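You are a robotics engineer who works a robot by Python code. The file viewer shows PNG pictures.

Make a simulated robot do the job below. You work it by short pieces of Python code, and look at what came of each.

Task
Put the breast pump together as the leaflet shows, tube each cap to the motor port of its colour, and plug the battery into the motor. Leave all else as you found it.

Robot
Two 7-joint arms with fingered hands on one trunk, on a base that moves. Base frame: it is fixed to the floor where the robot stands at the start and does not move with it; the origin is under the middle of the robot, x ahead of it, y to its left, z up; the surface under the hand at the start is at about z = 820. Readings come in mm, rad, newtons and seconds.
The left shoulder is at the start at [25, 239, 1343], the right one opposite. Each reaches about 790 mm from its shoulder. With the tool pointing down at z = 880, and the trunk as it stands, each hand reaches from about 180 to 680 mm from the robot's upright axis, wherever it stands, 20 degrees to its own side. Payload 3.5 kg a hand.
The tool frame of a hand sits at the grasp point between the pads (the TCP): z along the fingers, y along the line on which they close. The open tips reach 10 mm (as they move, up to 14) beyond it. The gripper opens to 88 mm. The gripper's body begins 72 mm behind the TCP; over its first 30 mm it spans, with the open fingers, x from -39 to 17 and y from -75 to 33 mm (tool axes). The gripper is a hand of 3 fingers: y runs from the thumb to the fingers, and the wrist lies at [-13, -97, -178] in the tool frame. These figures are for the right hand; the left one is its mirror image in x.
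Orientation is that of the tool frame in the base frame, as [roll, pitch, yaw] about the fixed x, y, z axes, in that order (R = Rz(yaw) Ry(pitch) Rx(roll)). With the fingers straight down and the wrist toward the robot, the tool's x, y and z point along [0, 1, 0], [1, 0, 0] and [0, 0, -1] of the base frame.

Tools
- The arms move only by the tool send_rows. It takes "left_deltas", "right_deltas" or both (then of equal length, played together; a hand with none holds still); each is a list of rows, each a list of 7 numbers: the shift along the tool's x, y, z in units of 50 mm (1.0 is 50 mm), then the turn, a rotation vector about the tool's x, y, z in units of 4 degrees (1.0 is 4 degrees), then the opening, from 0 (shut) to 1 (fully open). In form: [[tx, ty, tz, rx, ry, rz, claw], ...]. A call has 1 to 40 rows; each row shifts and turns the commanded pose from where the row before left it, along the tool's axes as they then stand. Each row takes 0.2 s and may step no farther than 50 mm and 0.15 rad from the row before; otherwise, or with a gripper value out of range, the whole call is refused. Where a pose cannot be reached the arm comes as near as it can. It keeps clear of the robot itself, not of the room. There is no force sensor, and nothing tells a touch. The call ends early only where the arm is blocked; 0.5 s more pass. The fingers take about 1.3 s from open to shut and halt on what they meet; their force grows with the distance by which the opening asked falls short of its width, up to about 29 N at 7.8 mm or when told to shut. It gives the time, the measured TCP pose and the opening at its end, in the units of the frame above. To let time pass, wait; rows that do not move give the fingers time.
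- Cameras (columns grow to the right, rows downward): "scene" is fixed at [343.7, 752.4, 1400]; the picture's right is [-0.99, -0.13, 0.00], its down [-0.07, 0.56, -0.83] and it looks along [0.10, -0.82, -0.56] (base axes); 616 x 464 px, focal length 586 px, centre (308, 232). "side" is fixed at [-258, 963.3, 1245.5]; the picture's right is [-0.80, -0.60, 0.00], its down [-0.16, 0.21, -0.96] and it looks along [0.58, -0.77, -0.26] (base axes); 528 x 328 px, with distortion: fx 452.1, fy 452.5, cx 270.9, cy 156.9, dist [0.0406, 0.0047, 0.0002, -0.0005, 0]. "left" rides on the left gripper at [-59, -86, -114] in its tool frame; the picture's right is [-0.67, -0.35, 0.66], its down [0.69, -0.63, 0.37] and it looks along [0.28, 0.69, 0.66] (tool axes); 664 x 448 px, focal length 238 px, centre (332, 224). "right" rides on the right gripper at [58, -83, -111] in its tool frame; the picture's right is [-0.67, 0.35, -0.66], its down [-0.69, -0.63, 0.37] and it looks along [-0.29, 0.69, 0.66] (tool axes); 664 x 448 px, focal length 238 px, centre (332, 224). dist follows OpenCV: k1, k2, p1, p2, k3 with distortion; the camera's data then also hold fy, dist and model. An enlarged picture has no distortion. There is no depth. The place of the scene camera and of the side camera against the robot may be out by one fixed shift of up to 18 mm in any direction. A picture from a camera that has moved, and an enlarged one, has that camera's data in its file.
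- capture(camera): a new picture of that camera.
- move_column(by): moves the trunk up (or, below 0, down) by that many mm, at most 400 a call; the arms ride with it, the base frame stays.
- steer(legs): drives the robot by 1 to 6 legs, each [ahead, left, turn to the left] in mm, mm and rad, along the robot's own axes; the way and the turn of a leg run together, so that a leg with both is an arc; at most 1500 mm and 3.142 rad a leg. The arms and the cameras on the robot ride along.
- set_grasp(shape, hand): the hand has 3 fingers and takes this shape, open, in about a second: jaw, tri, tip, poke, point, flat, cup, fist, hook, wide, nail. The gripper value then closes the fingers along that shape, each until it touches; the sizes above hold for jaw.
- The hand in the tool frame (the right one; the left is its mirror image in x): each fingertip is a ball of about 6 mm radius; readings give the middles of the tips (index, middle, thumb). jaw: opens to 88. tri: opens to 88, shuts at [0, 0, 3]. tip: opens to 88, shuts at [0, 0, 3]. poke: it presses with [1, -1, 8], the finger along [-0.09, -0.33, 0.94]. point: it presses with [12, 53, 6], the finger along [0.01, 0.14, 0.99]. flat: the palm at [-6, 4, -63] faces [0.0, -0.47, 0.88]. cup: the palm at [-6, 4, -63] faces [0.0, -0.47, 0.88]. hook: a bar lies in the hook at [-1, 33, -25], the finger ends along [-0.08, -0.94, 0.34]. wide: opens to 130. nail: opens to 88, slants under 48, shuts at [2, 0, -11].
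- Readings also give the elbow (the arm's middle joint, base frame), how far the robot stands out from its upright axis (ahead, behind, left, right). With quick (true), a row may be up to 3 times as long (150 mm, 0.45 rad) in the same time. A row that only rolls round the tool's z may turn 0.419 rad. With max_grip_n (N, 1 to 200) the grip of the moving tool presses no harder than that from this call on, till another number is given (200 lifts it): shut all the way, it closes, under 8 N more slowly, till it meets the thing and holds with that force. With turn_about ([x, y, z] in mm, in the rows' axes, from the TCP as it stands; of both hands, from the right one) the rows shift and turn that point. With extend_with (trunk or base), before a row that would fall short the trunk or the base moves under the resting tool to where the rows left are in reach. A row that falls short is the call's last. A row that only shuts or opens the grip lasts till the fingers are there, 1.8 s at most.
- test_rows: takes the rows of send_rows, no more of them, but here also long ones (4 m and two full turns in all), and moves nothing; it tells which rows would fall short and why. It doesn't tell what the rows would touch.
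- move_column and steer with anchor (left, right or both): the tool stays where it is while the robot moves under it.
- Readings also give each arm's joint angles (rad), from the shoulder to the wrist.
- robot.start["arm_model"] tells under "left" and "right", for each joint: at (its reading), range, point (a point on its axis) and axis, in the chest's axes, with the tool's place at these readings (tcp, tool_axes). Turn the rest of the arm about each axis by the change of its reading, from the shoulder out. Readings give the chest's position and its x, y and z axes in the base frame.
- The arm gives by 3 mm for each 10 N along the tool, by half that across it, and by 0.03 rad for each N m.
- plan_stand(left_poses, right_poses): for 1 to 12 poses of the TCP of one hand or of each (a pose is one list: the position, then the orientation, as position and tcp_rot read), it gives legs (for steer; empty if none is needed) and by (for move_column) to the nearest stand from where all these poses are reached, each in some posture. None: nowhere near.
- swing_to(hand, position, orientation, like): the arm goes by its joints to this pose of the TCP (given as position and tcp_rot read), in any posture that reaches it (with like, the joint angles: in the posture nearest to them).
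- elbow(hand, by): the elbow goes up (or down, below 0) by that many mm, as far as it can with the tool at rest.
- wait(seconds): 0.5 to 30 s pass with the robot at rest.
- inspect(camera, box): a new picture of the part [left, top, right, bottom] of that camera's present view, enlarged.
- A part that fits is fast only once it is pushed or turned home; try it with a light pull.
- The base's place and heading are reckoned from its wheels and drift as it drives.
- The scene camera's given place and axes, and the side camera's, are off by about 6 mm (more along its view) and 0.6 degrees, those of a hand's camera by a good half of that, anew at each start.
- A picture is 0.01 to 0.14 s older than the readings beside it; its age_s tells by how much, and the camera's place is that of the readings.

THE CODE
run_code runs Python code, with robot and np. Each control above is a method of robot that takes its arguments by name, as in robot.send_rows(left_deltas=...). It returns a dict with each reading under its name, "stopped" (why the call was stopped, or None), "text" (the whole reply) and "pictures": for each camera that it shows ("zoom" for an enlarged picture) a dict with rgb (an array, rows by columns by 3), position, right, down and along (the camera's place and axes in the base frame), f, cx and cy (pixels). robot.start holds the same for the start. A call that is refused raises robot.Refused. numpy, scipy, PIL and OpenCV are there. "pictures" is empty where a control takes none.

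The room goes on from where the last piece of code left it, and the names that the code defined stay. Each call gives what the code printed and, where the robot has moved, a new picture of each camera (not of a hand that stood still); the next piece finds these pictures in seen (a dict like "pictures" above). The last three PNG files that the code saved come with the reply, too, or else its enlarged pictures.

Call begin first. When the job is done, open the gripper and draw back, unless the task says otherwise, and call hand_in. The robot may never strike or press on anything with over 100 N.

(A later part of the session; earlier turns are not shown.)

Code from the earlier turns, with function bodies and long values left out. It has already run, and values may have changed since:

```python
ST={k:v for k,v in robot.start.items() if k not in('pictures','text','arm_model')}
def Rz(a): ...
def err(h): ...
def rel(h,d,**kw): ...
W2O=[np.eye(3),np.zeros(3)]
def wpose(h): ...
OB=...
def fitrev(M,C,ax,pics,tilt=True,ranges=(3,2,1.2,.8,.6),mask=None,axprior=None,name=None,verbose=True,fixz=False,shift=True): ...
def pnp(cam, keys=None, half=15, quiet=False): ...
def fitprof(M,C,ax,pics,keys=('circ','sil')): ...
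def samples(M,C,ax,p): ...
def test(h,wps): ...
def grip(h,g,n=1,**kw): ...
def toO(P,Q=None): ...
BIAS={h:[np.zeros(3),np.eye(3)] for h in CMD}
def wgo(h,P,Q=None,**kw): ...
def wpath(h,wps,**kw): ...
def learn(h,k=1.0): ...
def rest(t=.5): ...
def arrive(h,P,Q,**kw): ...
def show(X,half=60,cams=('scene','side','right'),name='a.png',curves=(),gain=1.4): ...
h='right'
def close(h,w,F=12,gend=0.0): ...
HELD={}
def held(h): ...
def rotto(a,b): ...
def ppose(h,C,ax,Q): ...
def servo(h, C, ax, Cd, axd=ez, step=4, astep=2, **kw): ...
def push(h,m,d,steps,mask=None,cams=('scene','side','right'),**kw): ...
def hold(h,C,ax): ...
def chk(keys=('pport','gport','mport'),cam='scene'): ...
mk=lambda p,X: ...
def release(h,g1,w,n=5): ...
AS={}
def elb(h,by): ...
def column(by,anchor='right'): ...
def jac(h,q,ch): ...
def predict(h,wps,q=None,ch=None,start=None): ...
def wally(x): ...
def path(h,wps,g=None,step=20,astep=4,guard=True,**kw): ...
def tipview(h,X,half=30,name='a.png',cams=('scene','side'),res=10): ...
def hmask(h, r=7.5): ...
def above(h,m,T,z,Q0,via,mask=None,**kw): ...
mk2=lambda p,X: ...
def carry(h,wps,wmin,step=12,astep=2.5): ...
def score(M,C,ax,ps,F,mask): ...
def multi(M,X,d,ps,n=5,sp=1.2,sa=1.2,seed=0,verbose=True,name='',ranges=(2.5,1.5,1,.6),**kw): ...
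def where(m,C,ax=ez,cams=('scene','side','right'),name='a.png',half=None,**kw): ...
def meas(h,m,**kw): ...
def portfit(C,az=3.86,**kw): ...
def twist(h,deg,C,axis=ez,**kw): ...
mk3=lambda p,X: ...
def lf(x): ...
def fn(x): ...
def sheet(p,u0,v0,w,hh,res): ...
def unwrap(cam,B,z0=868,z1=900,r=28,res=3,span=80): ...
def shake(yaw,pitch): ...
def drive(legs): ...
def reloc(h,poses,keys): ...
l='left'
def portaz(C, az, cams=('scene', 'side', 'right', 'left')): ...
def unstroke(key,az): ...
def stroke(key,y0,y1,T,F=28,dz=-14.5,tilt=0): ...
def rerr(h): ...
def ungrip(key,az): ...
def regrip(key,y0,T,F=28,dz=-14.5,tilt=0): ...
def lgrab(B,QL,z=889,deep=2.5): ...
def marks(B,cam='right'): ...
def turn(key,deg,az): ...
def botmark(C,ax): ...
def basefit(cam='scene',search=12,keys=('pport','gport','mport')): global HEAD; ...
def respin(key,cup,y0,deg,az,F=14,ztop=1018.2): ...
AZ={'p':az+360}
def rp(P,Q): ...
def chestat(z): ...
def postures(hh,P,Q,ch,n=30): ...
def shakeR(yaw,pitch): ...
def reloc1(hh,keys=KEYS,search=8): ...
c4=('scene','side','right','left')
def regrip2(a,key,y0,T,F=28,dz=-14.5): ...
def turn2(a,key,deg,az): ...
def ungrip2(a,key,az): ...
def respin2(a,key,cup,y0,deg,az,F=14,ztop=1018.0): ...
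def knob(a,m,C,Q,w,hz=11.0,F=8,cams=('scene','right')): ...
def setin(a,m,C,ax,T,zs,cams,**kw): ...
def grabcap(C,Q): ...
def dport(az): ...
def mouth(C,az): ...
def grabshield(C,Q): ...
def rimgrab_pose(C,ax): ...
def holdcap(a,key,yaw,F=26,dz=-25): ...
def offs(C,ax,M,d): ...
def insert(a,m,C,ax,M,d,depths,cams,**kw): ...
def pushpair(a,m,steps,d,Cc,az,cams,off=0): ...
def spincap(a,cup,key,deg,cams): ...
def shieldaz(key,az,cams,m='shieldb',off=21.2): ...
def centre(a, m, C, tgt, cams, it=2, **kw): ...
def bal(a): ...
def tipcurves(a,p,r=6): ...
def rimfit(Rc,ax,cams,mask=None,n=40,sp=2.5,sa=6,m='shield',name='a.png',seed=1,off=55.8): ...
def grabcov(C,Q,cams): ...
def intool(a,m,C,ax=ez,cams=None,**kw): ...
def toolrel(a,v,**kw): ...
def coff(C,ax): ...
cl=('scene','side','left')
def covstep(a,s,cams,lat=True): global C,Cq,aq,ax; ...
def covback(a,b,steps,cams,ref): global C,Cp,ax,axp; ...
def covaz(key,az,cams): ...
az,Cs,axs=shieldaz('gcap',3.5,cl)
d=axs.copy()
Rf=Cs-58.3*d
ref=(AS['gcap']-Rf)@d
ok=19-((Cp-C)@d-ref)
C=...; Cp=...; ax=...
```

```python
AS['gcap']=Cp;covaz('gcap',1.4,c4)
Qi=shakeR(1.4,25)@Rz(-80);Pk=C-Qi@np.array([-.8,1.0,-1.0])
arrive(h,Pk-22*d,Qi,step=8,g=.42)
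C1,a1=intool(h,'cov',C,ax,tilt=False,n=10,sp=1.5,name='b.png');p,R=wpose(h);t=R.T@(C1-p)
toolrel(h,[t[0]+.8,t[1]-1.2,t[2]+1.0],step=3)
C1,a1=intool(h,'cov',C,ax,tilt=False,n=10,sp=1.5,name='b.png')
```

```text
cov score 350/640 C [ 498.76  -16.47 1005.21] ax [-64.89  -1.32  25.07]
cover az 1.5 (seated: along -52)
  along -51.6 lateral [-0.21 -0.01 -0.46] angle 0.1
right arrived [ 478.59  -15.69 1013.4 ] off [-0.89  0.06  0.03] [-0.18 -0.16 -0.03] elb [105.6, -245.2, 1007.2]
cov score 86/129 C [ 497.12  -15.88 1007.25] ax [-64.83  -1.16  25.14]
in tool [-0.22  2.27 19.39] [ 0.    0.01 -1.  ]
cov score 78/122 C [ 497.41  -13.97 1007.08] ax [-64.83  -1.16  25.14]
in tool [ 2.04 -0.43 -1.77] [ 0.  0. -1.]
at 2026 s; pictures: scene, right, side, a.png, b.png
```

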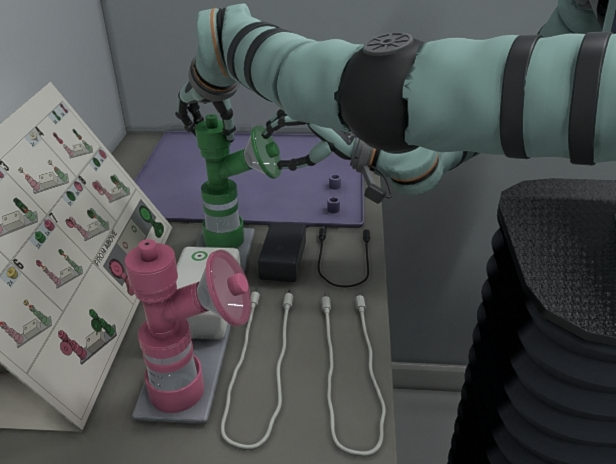

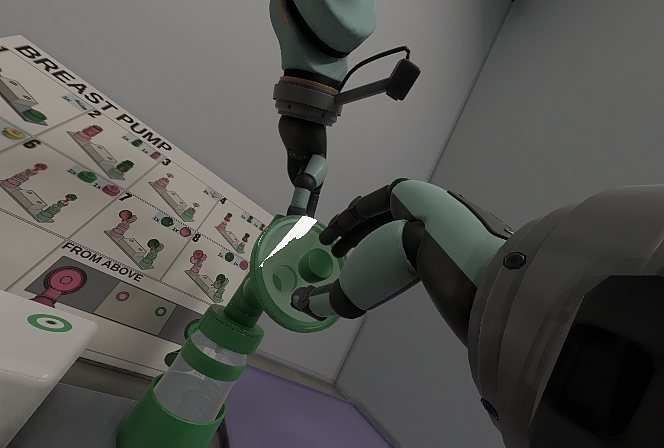

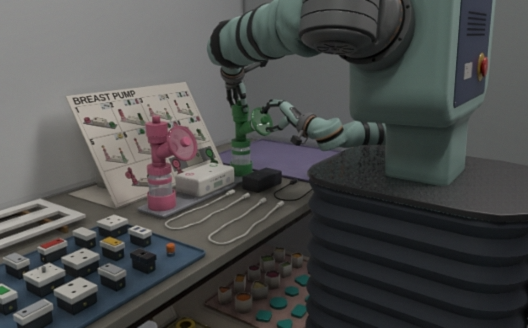

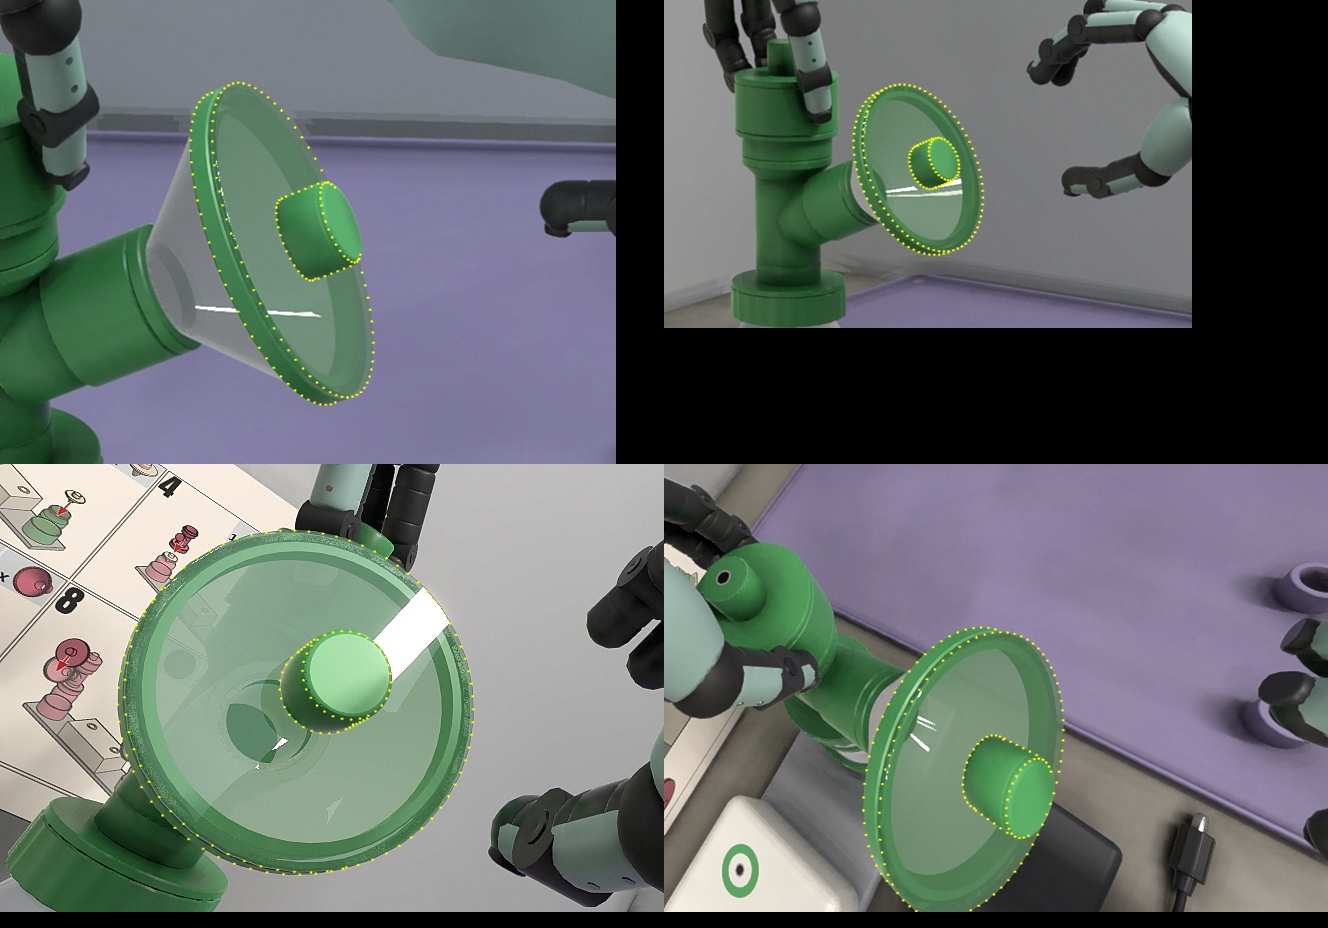

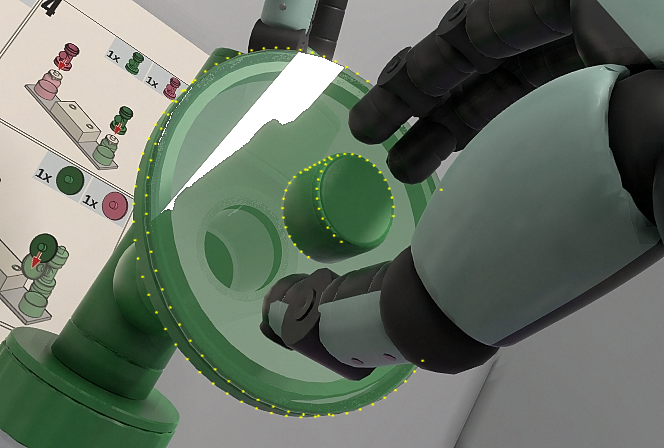

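```python
toolrel(h,[2.5,-1.3,0],step=2)
C1,a1=intool(h,'cov',C,ax,tilt=False,n=10,sp=1.5,name='b.png')
close(h,21.4,10);rest();hold(h,C,ax);learn(h,1)
covback(h,l,[0,-1,-1],cl,ref)
```

```text
cov score 76/122 C [ 497.56  -14.43 1007.79] ax [-64.83  -1.16  25.14]
in tool [-0.3   2.8  -3.19] [ 0.  0. -1.]
right closed 20.8 [[6.0, 14.1, 2.7], [-8.8, 14.6, 3.6], [-0.1, -13.1, 0.2]]
step 0 depth 4.0 cap [ 592.71  -13.42 1052.46] lag 0.0 inhand [-0.48  1.17 -1.29] ang 0.8
step -1 depth 3.4 cap [ 592.77  -13.79 1052.31] lag -0.2 inhand [-1.82  0.08 -1.05] ang 1.1
step -1 depth 2.4 cap [ 592.72  -13.81 1052.32] lag 0.4 inhand [-2.78  0.61 -0.55] ang 1.1
at 2035 s; pictures: scene, right, side, b.png, c.png, a.png
```

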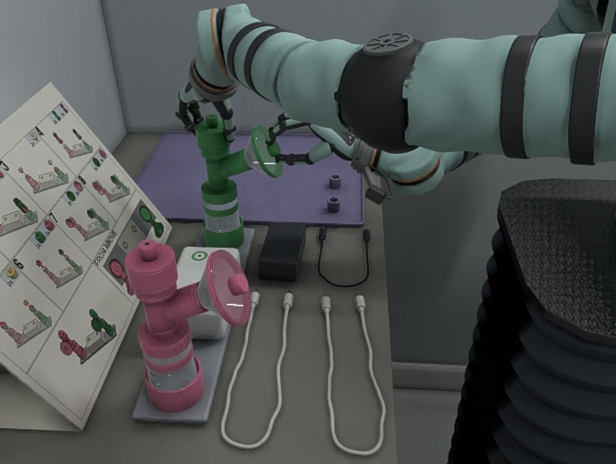

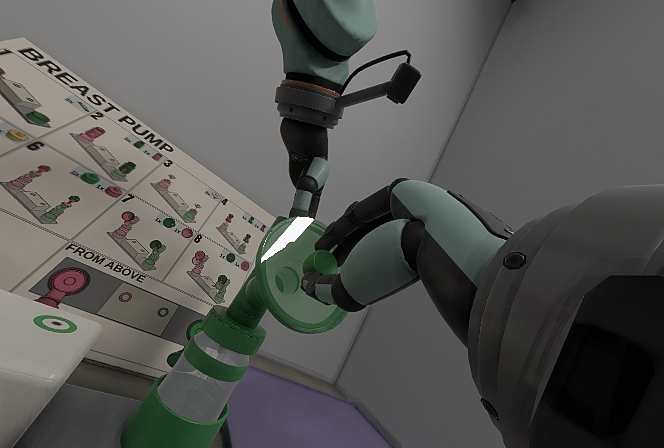

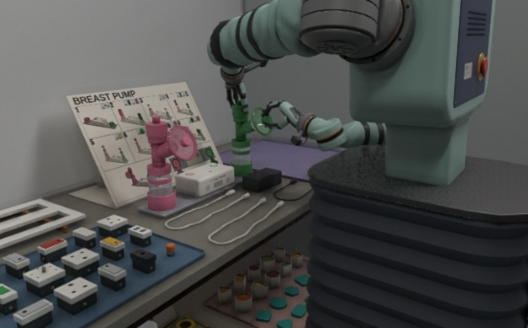

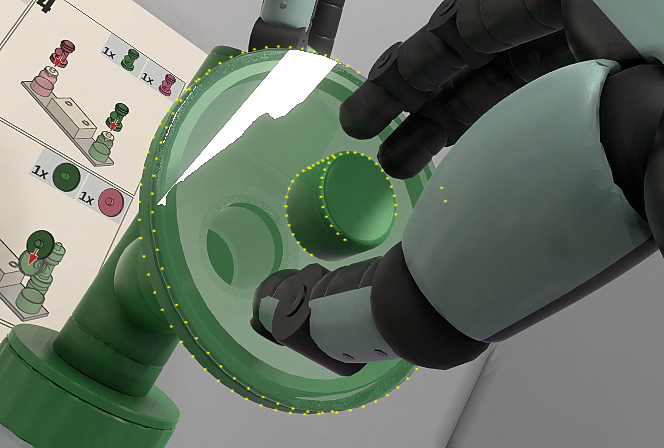

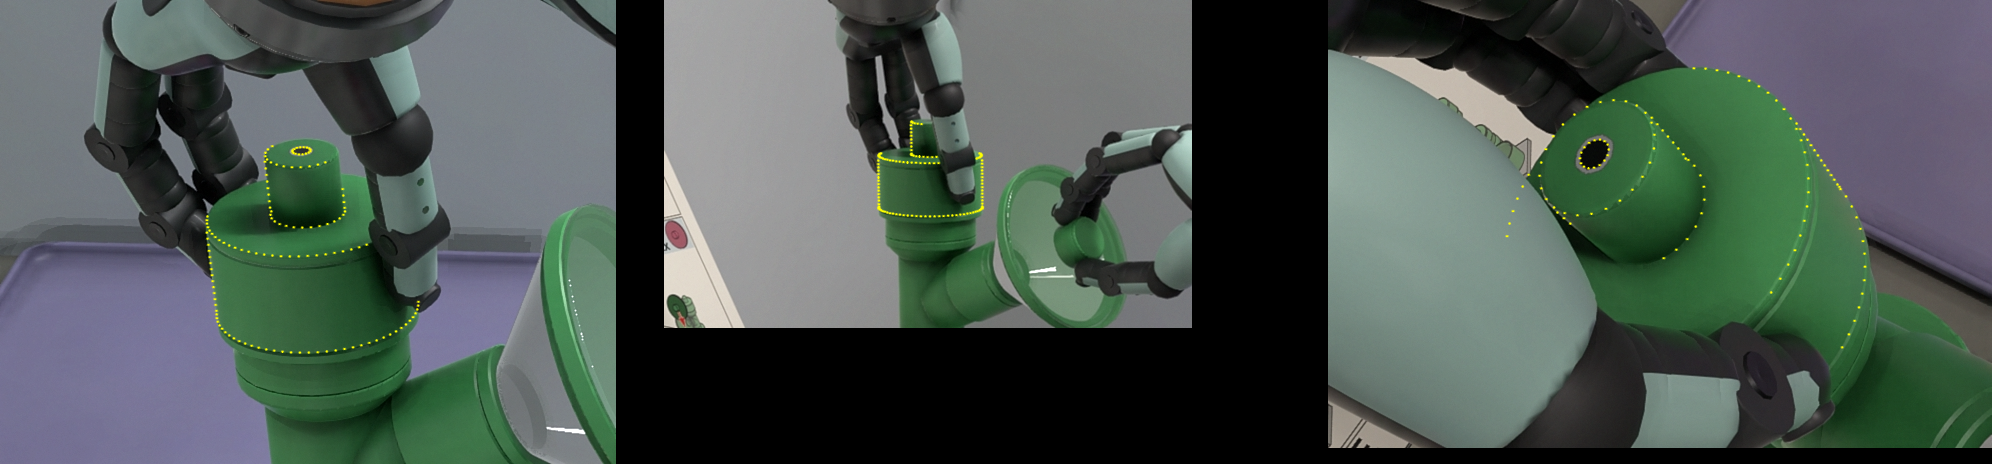

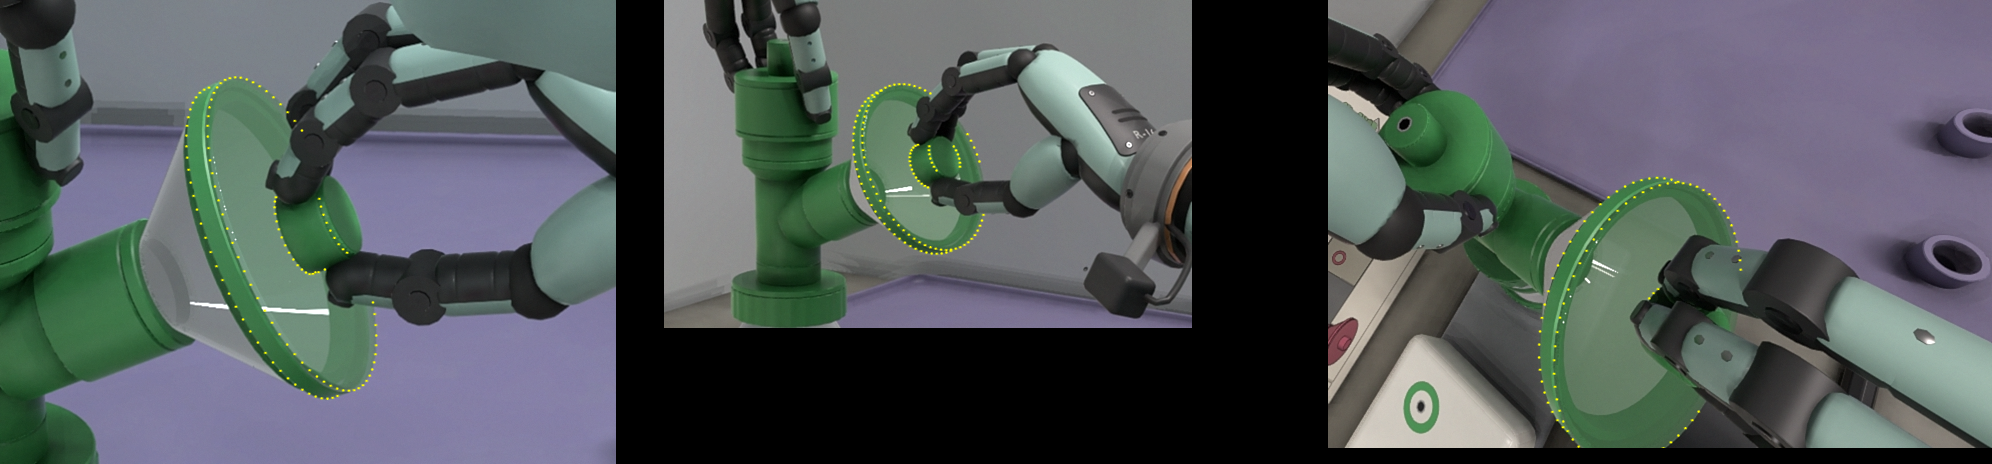

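```python
rel(h,W2O[0].T@d*-14,step=2.5,quiet=True,max_grip_n=12);rest(1)
Cp,axp=meas(l,'cap',mask=hmask(l),n=8,sp=1.5,sa=1.2,cams=cl,name='c.png');AS['gcap']=Cp
Cs,axs=where('shieldb',Cs,axs,cams=cl,n=10,sp=1,sa=1,name='b.png');d=axs.copy();Rf=Cs-58.3*d;ref=(Cp-Rf)@d;print(ref)
C,ax=meas(h,'cov',mask=hmask(h),cams=cl,n=10,sp=1,sa=1,verbose=False);coff(C,ax)
for s in(-4.5,-1.8):
    servo(h,C,ax,Rf+(s-19)*d,-d,step=2.5,astep=1)
    C,ax=meas(h,'cov',mask=hmask(h),cams=cl,n=10,sp=1,sa=1,verbose=False);coff(C,ax);print(HELD[h][0],(err(h)[0])@d)
```

```text
cap score 221/380 C [ 592.76  -13.54 1052.3 ] ax [ 0.06 -0.16 89.83]
shieldb score 237/471 C [565.1  -14.26 974.49] ax [ 64.73   0.02 -25.27]
50.10114765978099
  lip along -12.0 lateral [-0.3   0.29 -0.63] angle 1.1 (np.float64(193.0122161873516), 341)
  lip along -3.9 lateral [-0.16 -0.44 -0.34] angle 0.3 (np.float64(178.56448309252812), 340)
[-1.96  0.16  0.87] -1.6123518784497342
  lip along -2.2 lateral [-0.05  0.8  -0.11] angle 0.2 (np.float64(167.8821508786989), 341)
[-1.25  0.62 -0.18] -0.9114743078382762
at 2041 s; pictures: scene, right, side, c.png, b.png, a.png
```

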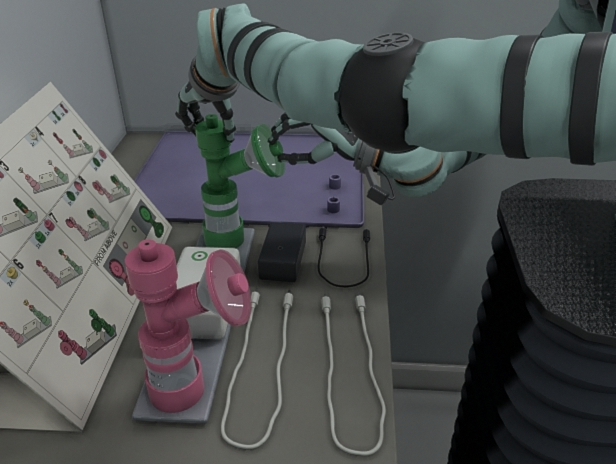

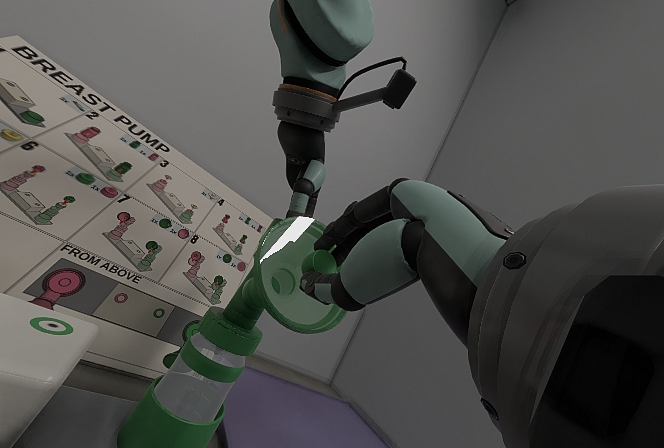

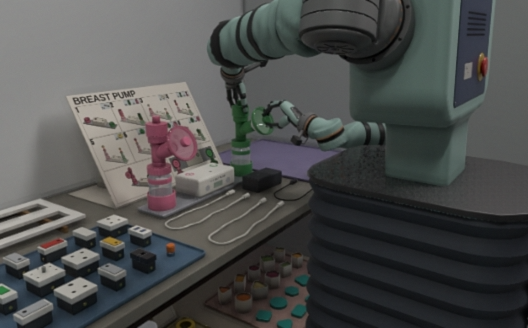

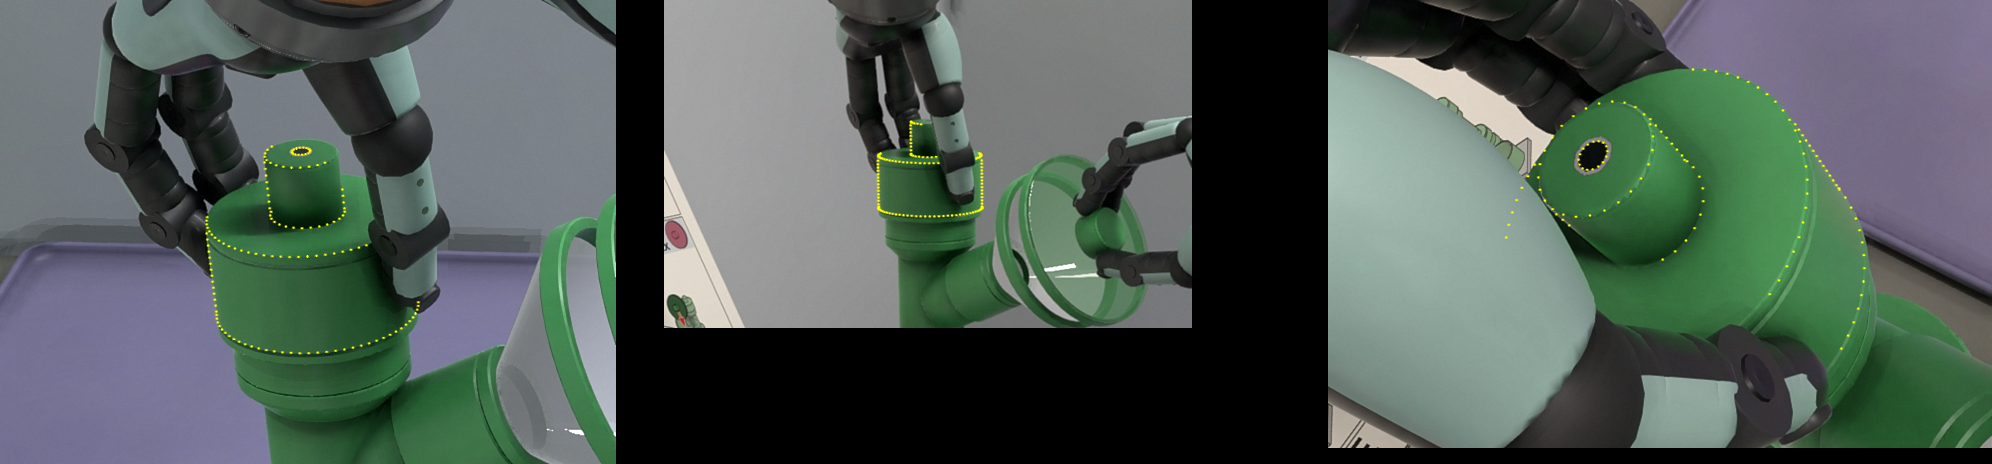

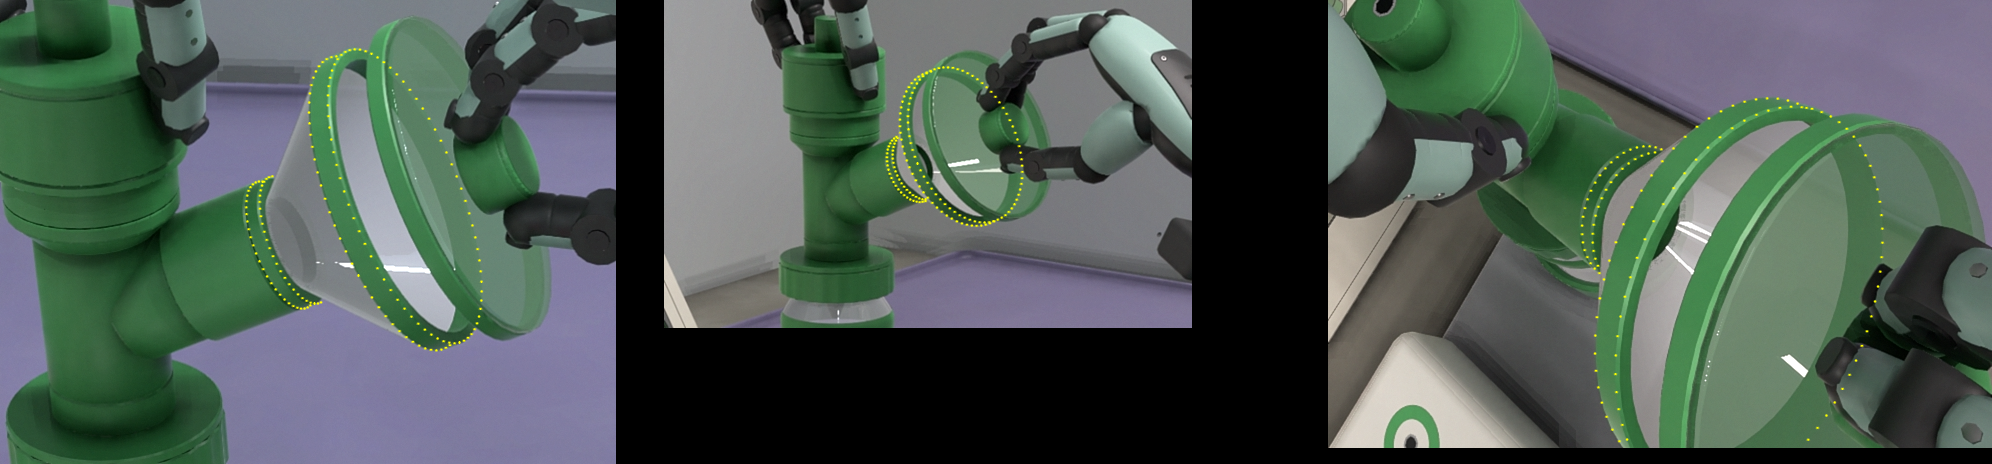

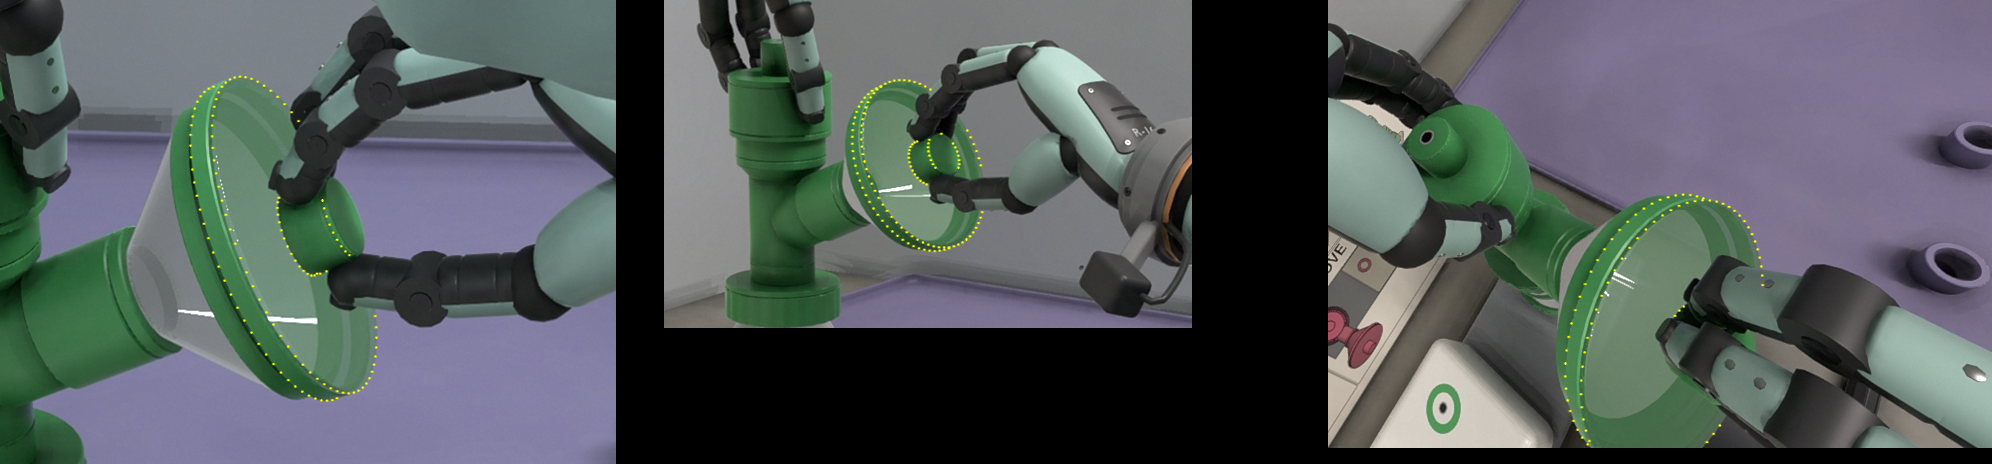

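```python
BIAS[h][0]=-1.2*(W2O[0].T@d)
servo(h,C,ax,Rf+(2.0-19)*d,-d,step=2,astep=1)
C,ax=meas(h,'cov',mask=hmask(h),cams=cl,n=8,sp=1,sa=1,verbose=False);a0=coff(C,ax)
covback(h,l,[round(4.3-a0,1),3,3.3],cl,ref)
```

```text
lip along 2.4 lateral [ 0.21 -0.33  0.45] angle 1.1 (np.float64(163.46597355974325), 335)
step 1.9 depth 3.5 cap [ 592.86  -13.21 1052.42] lag -1.1 inhand [-0.46 -0.01 -1.44] ang 0.9
step 3 depth 4.0 cap [ 593.5   -13.21 1052.3 ] lag 1.0 inhand [-1.45  0.88 -1.11] ang 0.3
step 3.3 depth 4.2 cap [ 594.11  -12.37 1052.5 ] lag 2.9 inhand [-1.77  0.82 -1.81] ang 0.3
at 2047 s; pictures: scene, right, side, c.png, a.png
```

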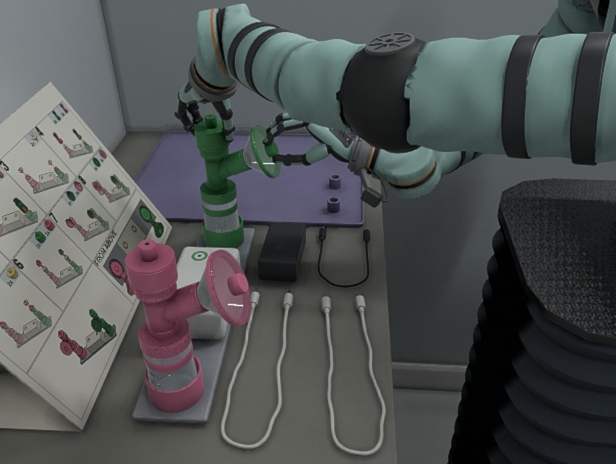

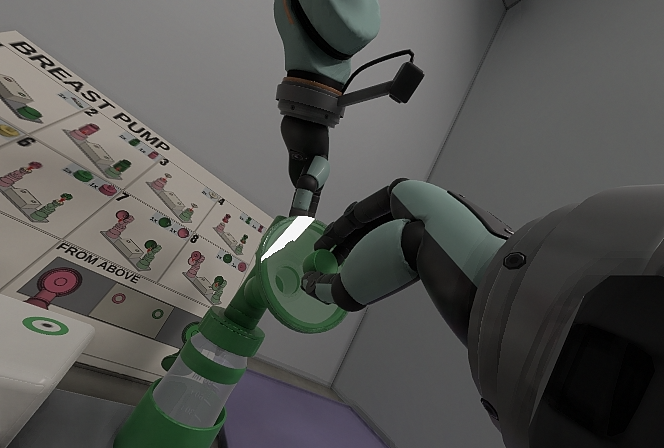

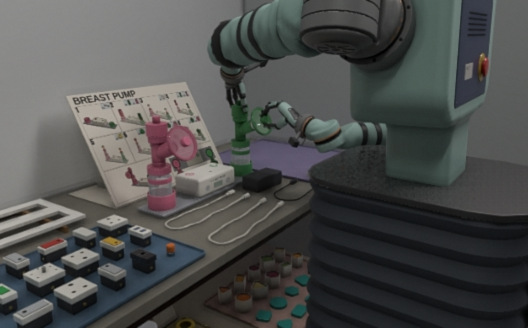

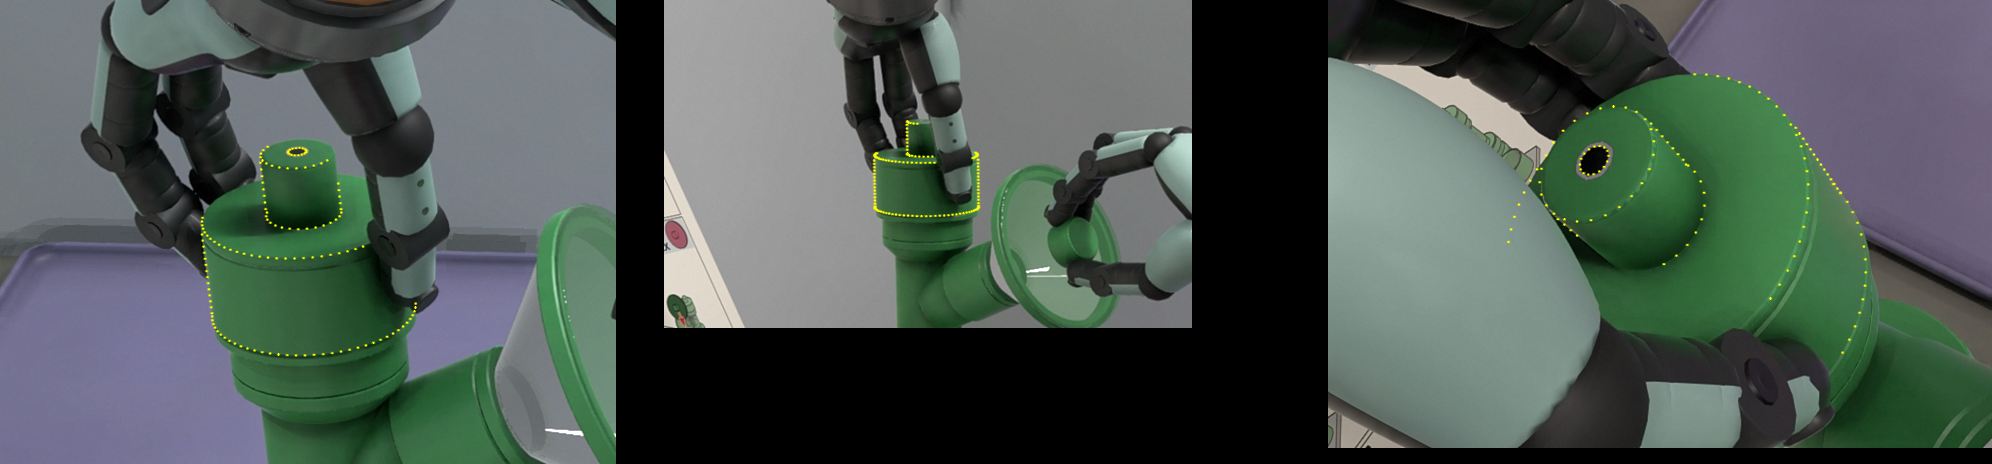

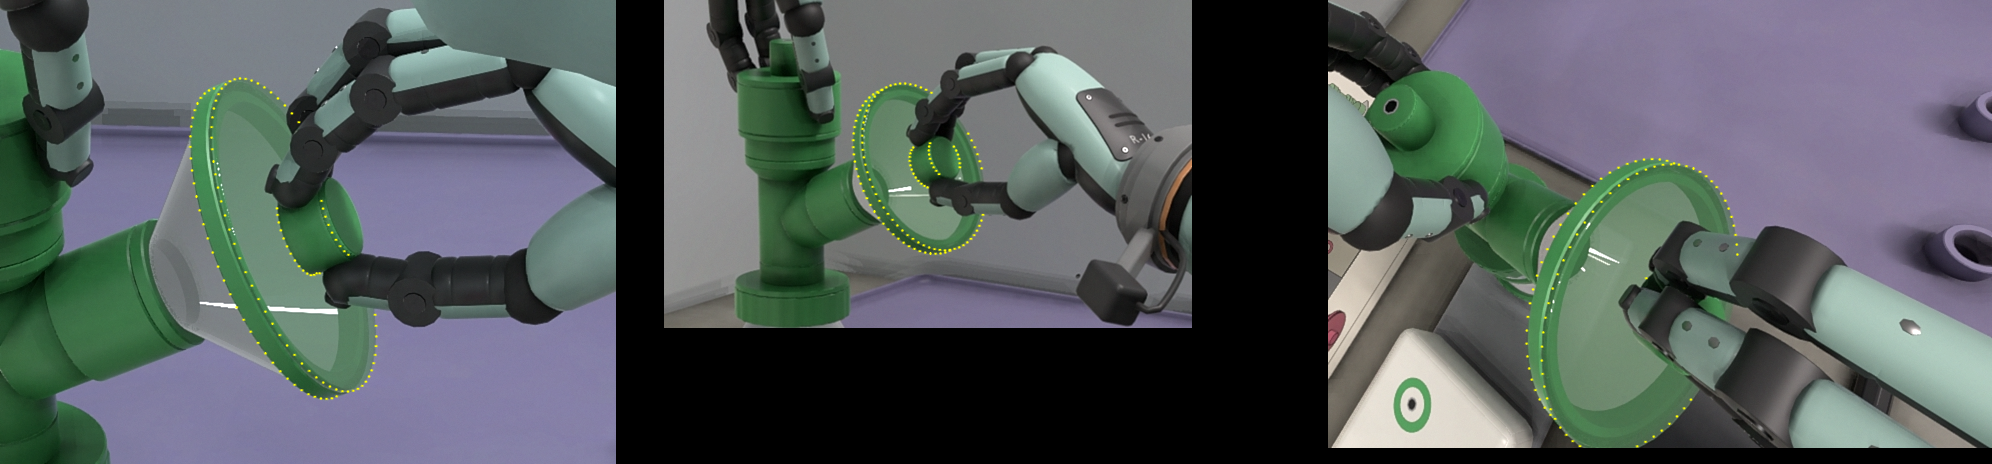

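```python
covback(h,l,[1.3,-5.3,-1.0,-.8],cl,ref)
```

```text
step 1.3 depth 4.3 cap [ 594.37  -12.1  1052.64] lag 3.8 inhand [-1.58  0.98 -1.97] ang 0.2
step -5.3 depth 4.3 cap [ 593.82  -12.99 1052.67] lag -0.4 inhand [-1.49  0.65 -1.42] ang 0.3
step -1.0 depth 4.6 cap [ 593.12  -12.94 1052.71] lag -1.3 inhand [-1.31  1.05 -1.63] ang 0.1
step -0.8 depth 4.0 cap [ 592.68  -12.97 1052.86] lag -0.5 inhand [-2.94  0.95 -1.07] ang 0.5
at 2053 s; pictures: scene, side, c.png, a.png
```

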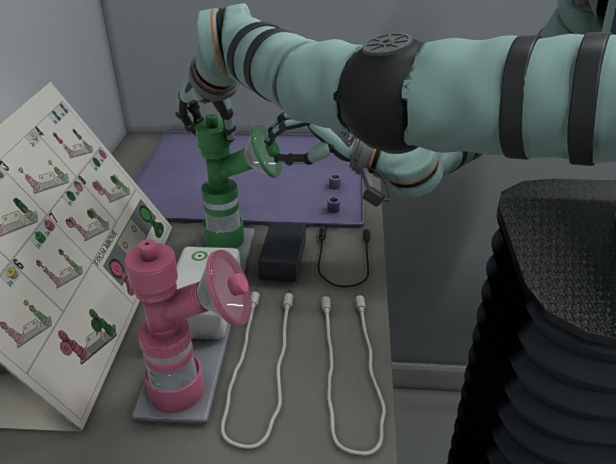

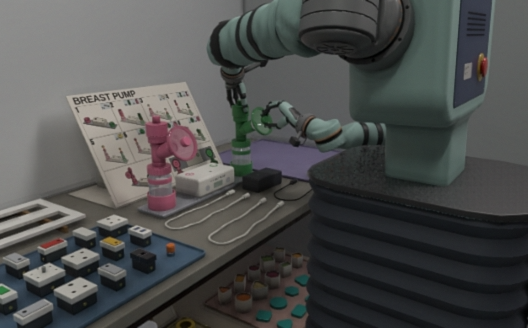

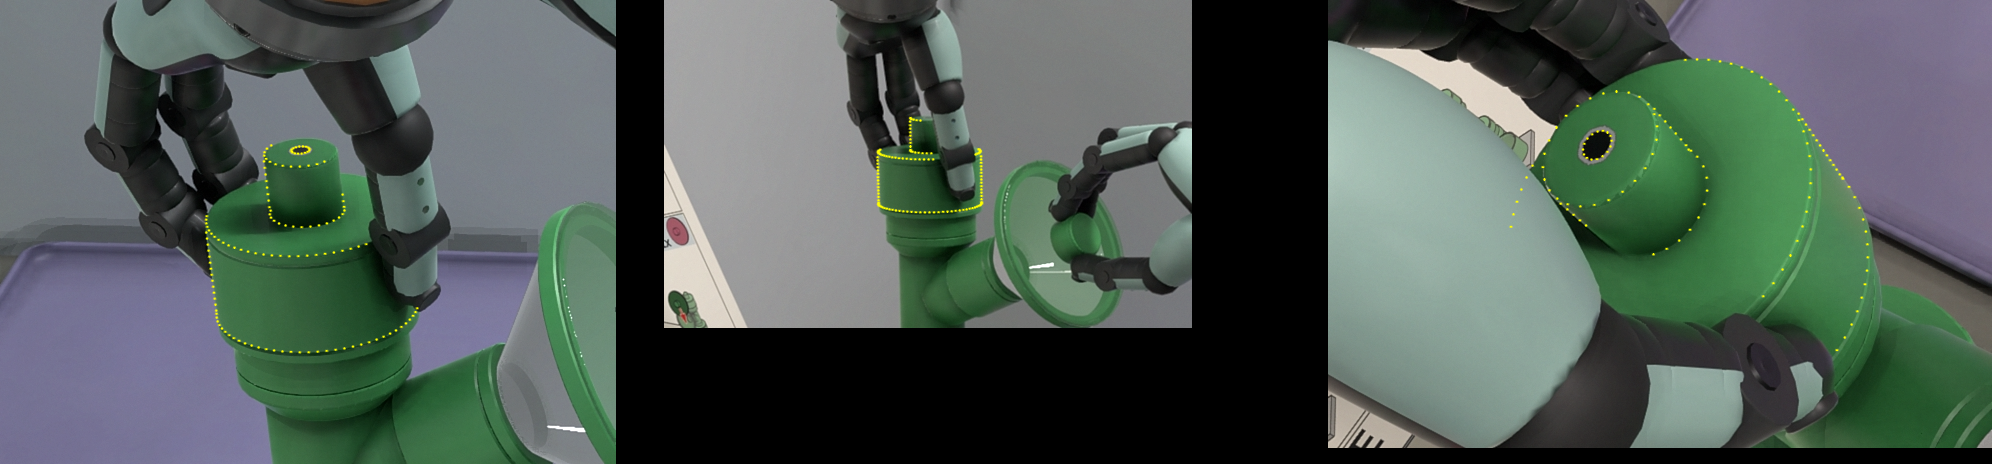

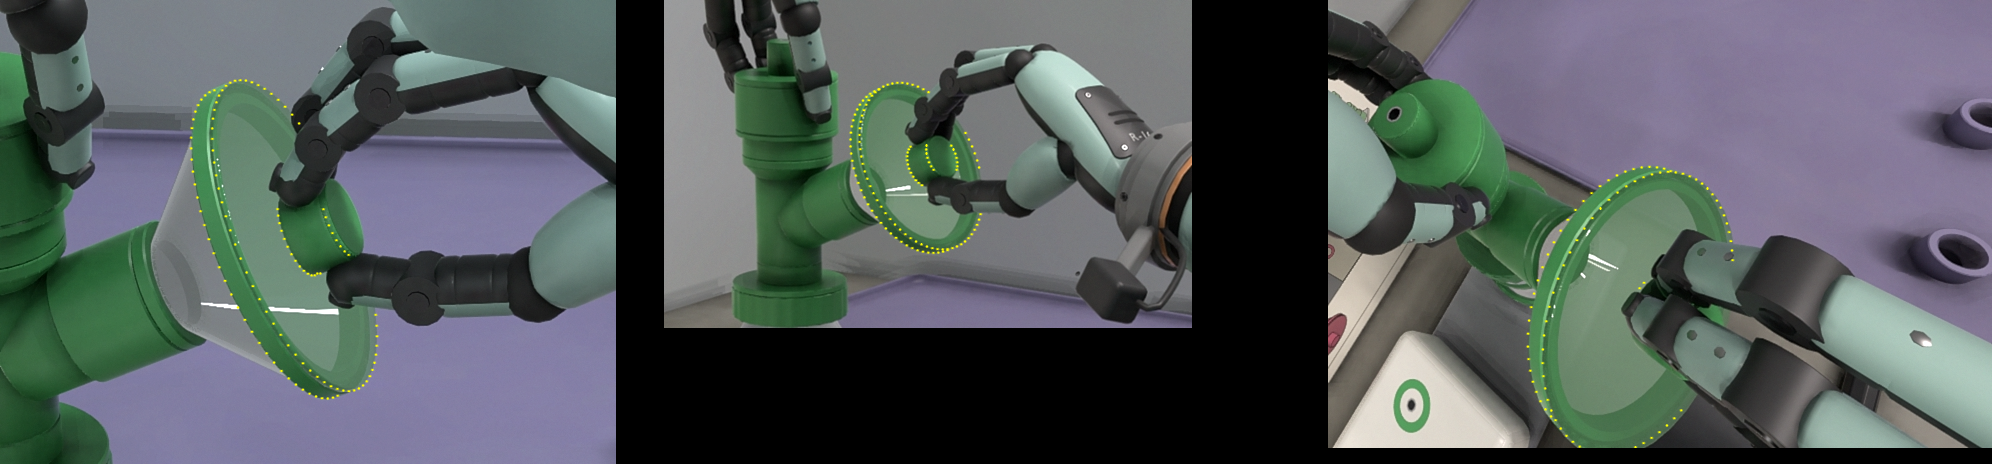

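```python
rel(h,W2O[0].T@d*.8,step=1,quiet=True);release(h,.42,21.4,5);rest(1)
Cp,axp=meas(l,'cap',mask=hmask(l),n=8,sp=1.5,sa=1.2,cams=cl,name='c.png');AS['gcap']=Cp
C,ax=where('cov',C,ax,cams=cl,mask=hmask(h),n=12,sp=1,sa=1);v=Cp-C;a_=np.degrees(np.arctan2(v[1],v[0]));offs(C,-ax,mouth(Cp-[0,0,34.2],a_),dport(a_))
close(h,21.4,10);rest();hold(h,C,ax);learn(h,1)
covback(h,l,[0,-1,-.7],cl,ref)
```

```text
right open 37.0
cap score 221/382 C [ 592.89  -12.8  1052.62] ax [ 0.08  0.16 89.82]
cov score 221/400 C [ 499.02  -14.13 1006.01] ax [-64.51   0.07  25.49]
  along -51.7 lateral [0.02 0.   0.04] angle 0.9
right closed 18.9 [[4.5, 15.2, 3.2], [-9.0, 13.8, 1.7], [-0.2, -14.5, 1.5]]
step 0 depth 4.2 cap [ 592.86  -12.72 1052.66] lag -0.0 inhand [-1.11  0.25 -0.63] ang 0.2
step -1 depth 4.2 cap [ 592.55  -12.74 1052.69] lag -0.4 inhand [-1.06  0.16 -0.26] ang 0.2
step -0.7 depth 3.7 cap [ 592.62  -13.41 1052.54] lag -1.0 inhand [-0.28 -0.42 -0.48] ang 0.5
at 2064 s; pictures: scene, side, c.png, a.png
```

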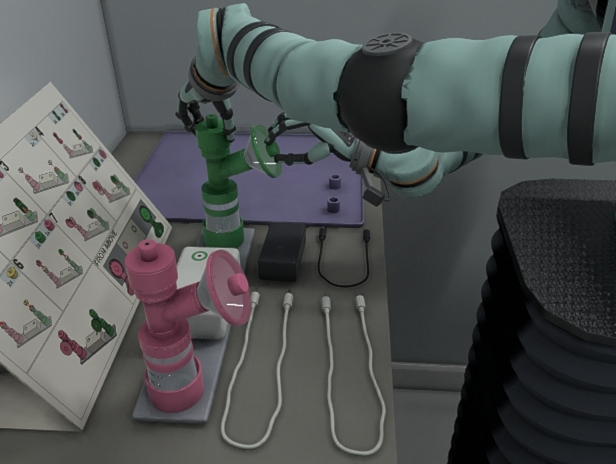

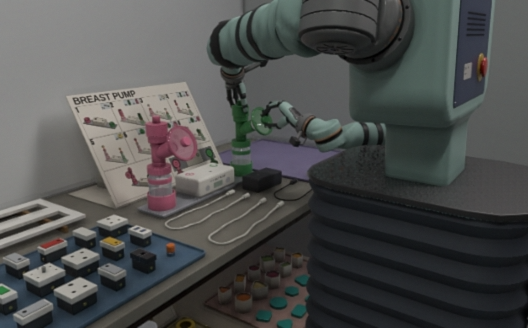

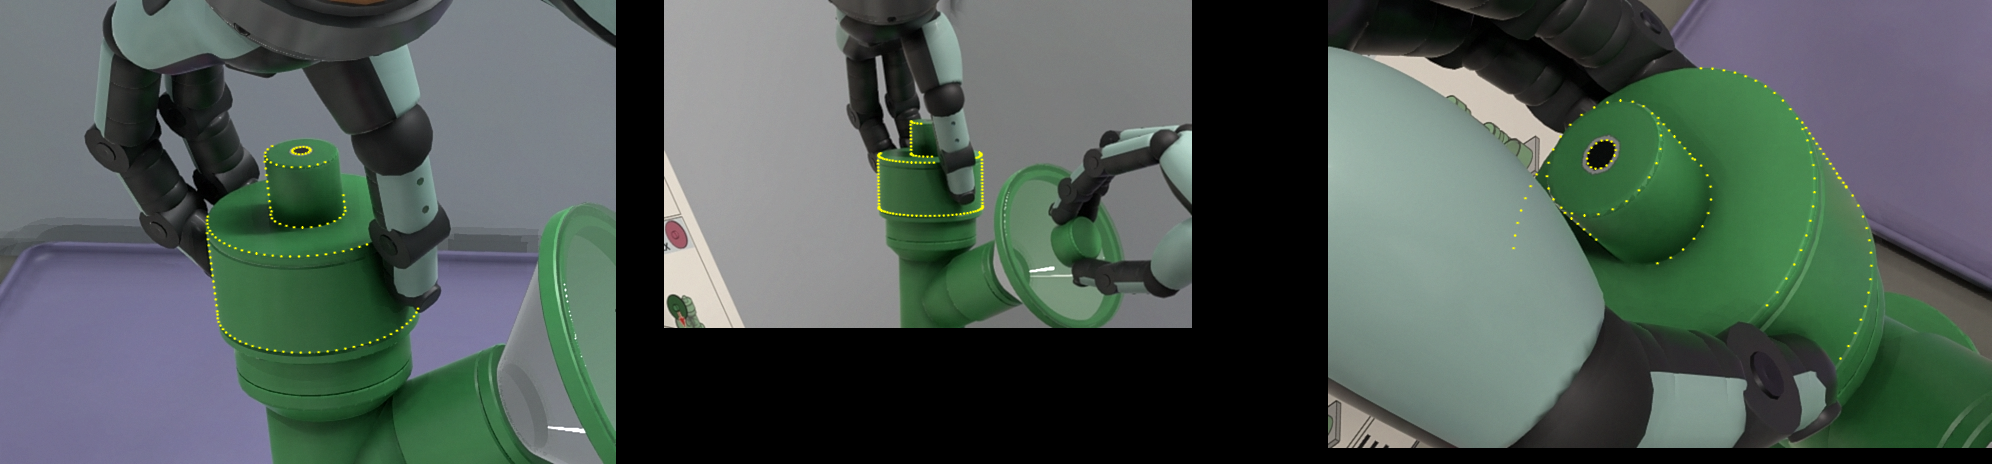

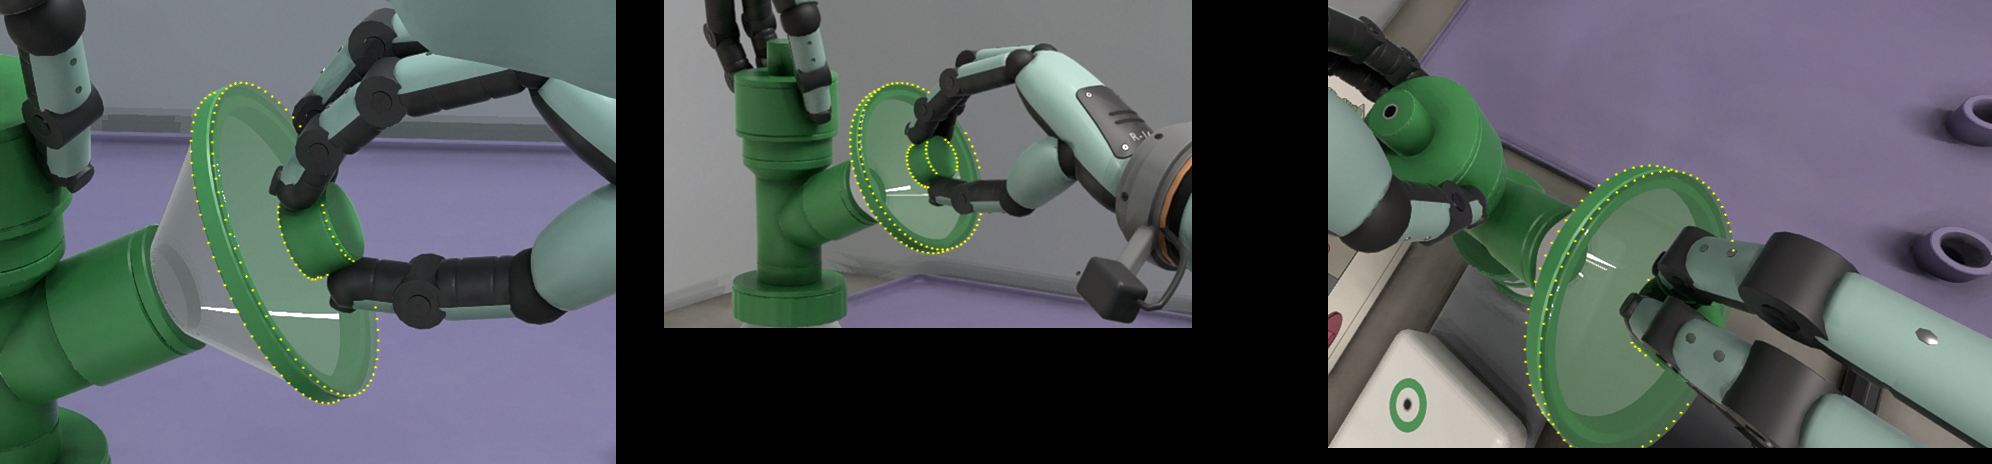

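```python
rel(h,W2O[0].T@d*2.0,step=1,quiet=True);release(h,.45,21.4,5)
rel(h,W2O[0].T@d*-18,step=4,quiet=True);rel(h,W2O[0].T@np.array([-30,-45,10.]),step=10,quiet=True);rest(1)
Cp,axp=meas(l,'cap',mask=hmask(l),n=8,sp=1.5,sa=1.2,cams=cl,name='c.png');AS['gcap']=Cp
a_=covaz('gcap',1,c4)
T=np.r_[OB['gcup'][:2],1052.8];servo(l,Cp,axp,T);twist(l,3.8-a_,T,astep=1.5)
Cp,axp=meas(l,'cap',mask=hmask(l),n=8,sp=1.5,sa=1.2,cams=cl,name='c.png');servo(l,Cp,axp,T-[0,0,1.2])
release(l,.76,46,6);toolrel(l,[0,0,-42],step=5);rel(l,[0,10,25],step=10,quiet=True);rest()
AS['gcap'],axp=where('cap',T-[0,0,.6],cams=cl,n=10,sp=2,sa=1.5,name='c.png');AZ['g']=covaz('gcap',3.8,c4)
```

```text
right open 43.0
cap score 214/378 C [ 592.22  -13.42 1052.45] ax [ 0.02 -0.17 89.83]
cov score 350/640 C [ 498.33  -15.17 1005.92] ax [-64.64  -0.77  25.35]
cover az 1.1 (seated: along -52)
  along -51.8 lateral [0.05 0.   0.11] angle 0.4
cap score 210/379 C [ 593.43  -14.43 1052.35] ax [ 0.52 -0.4  89.35]
left open 66.2
cap score 351/576 C [ 592.51  -14.3  1052.43] ax [-0.15 -0.01 89.85]
cov score 366/637 C [ 498.9   -19.27 1005.87] ax [-64.63  -2.55  25.22]
cover az 3.0 (seated: along -52)
  along -51.6 lateral [0.06 0.   0.14] angle 0.3
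at 2082 s; pictures: scene, right, left, side, c.png, a.png
```

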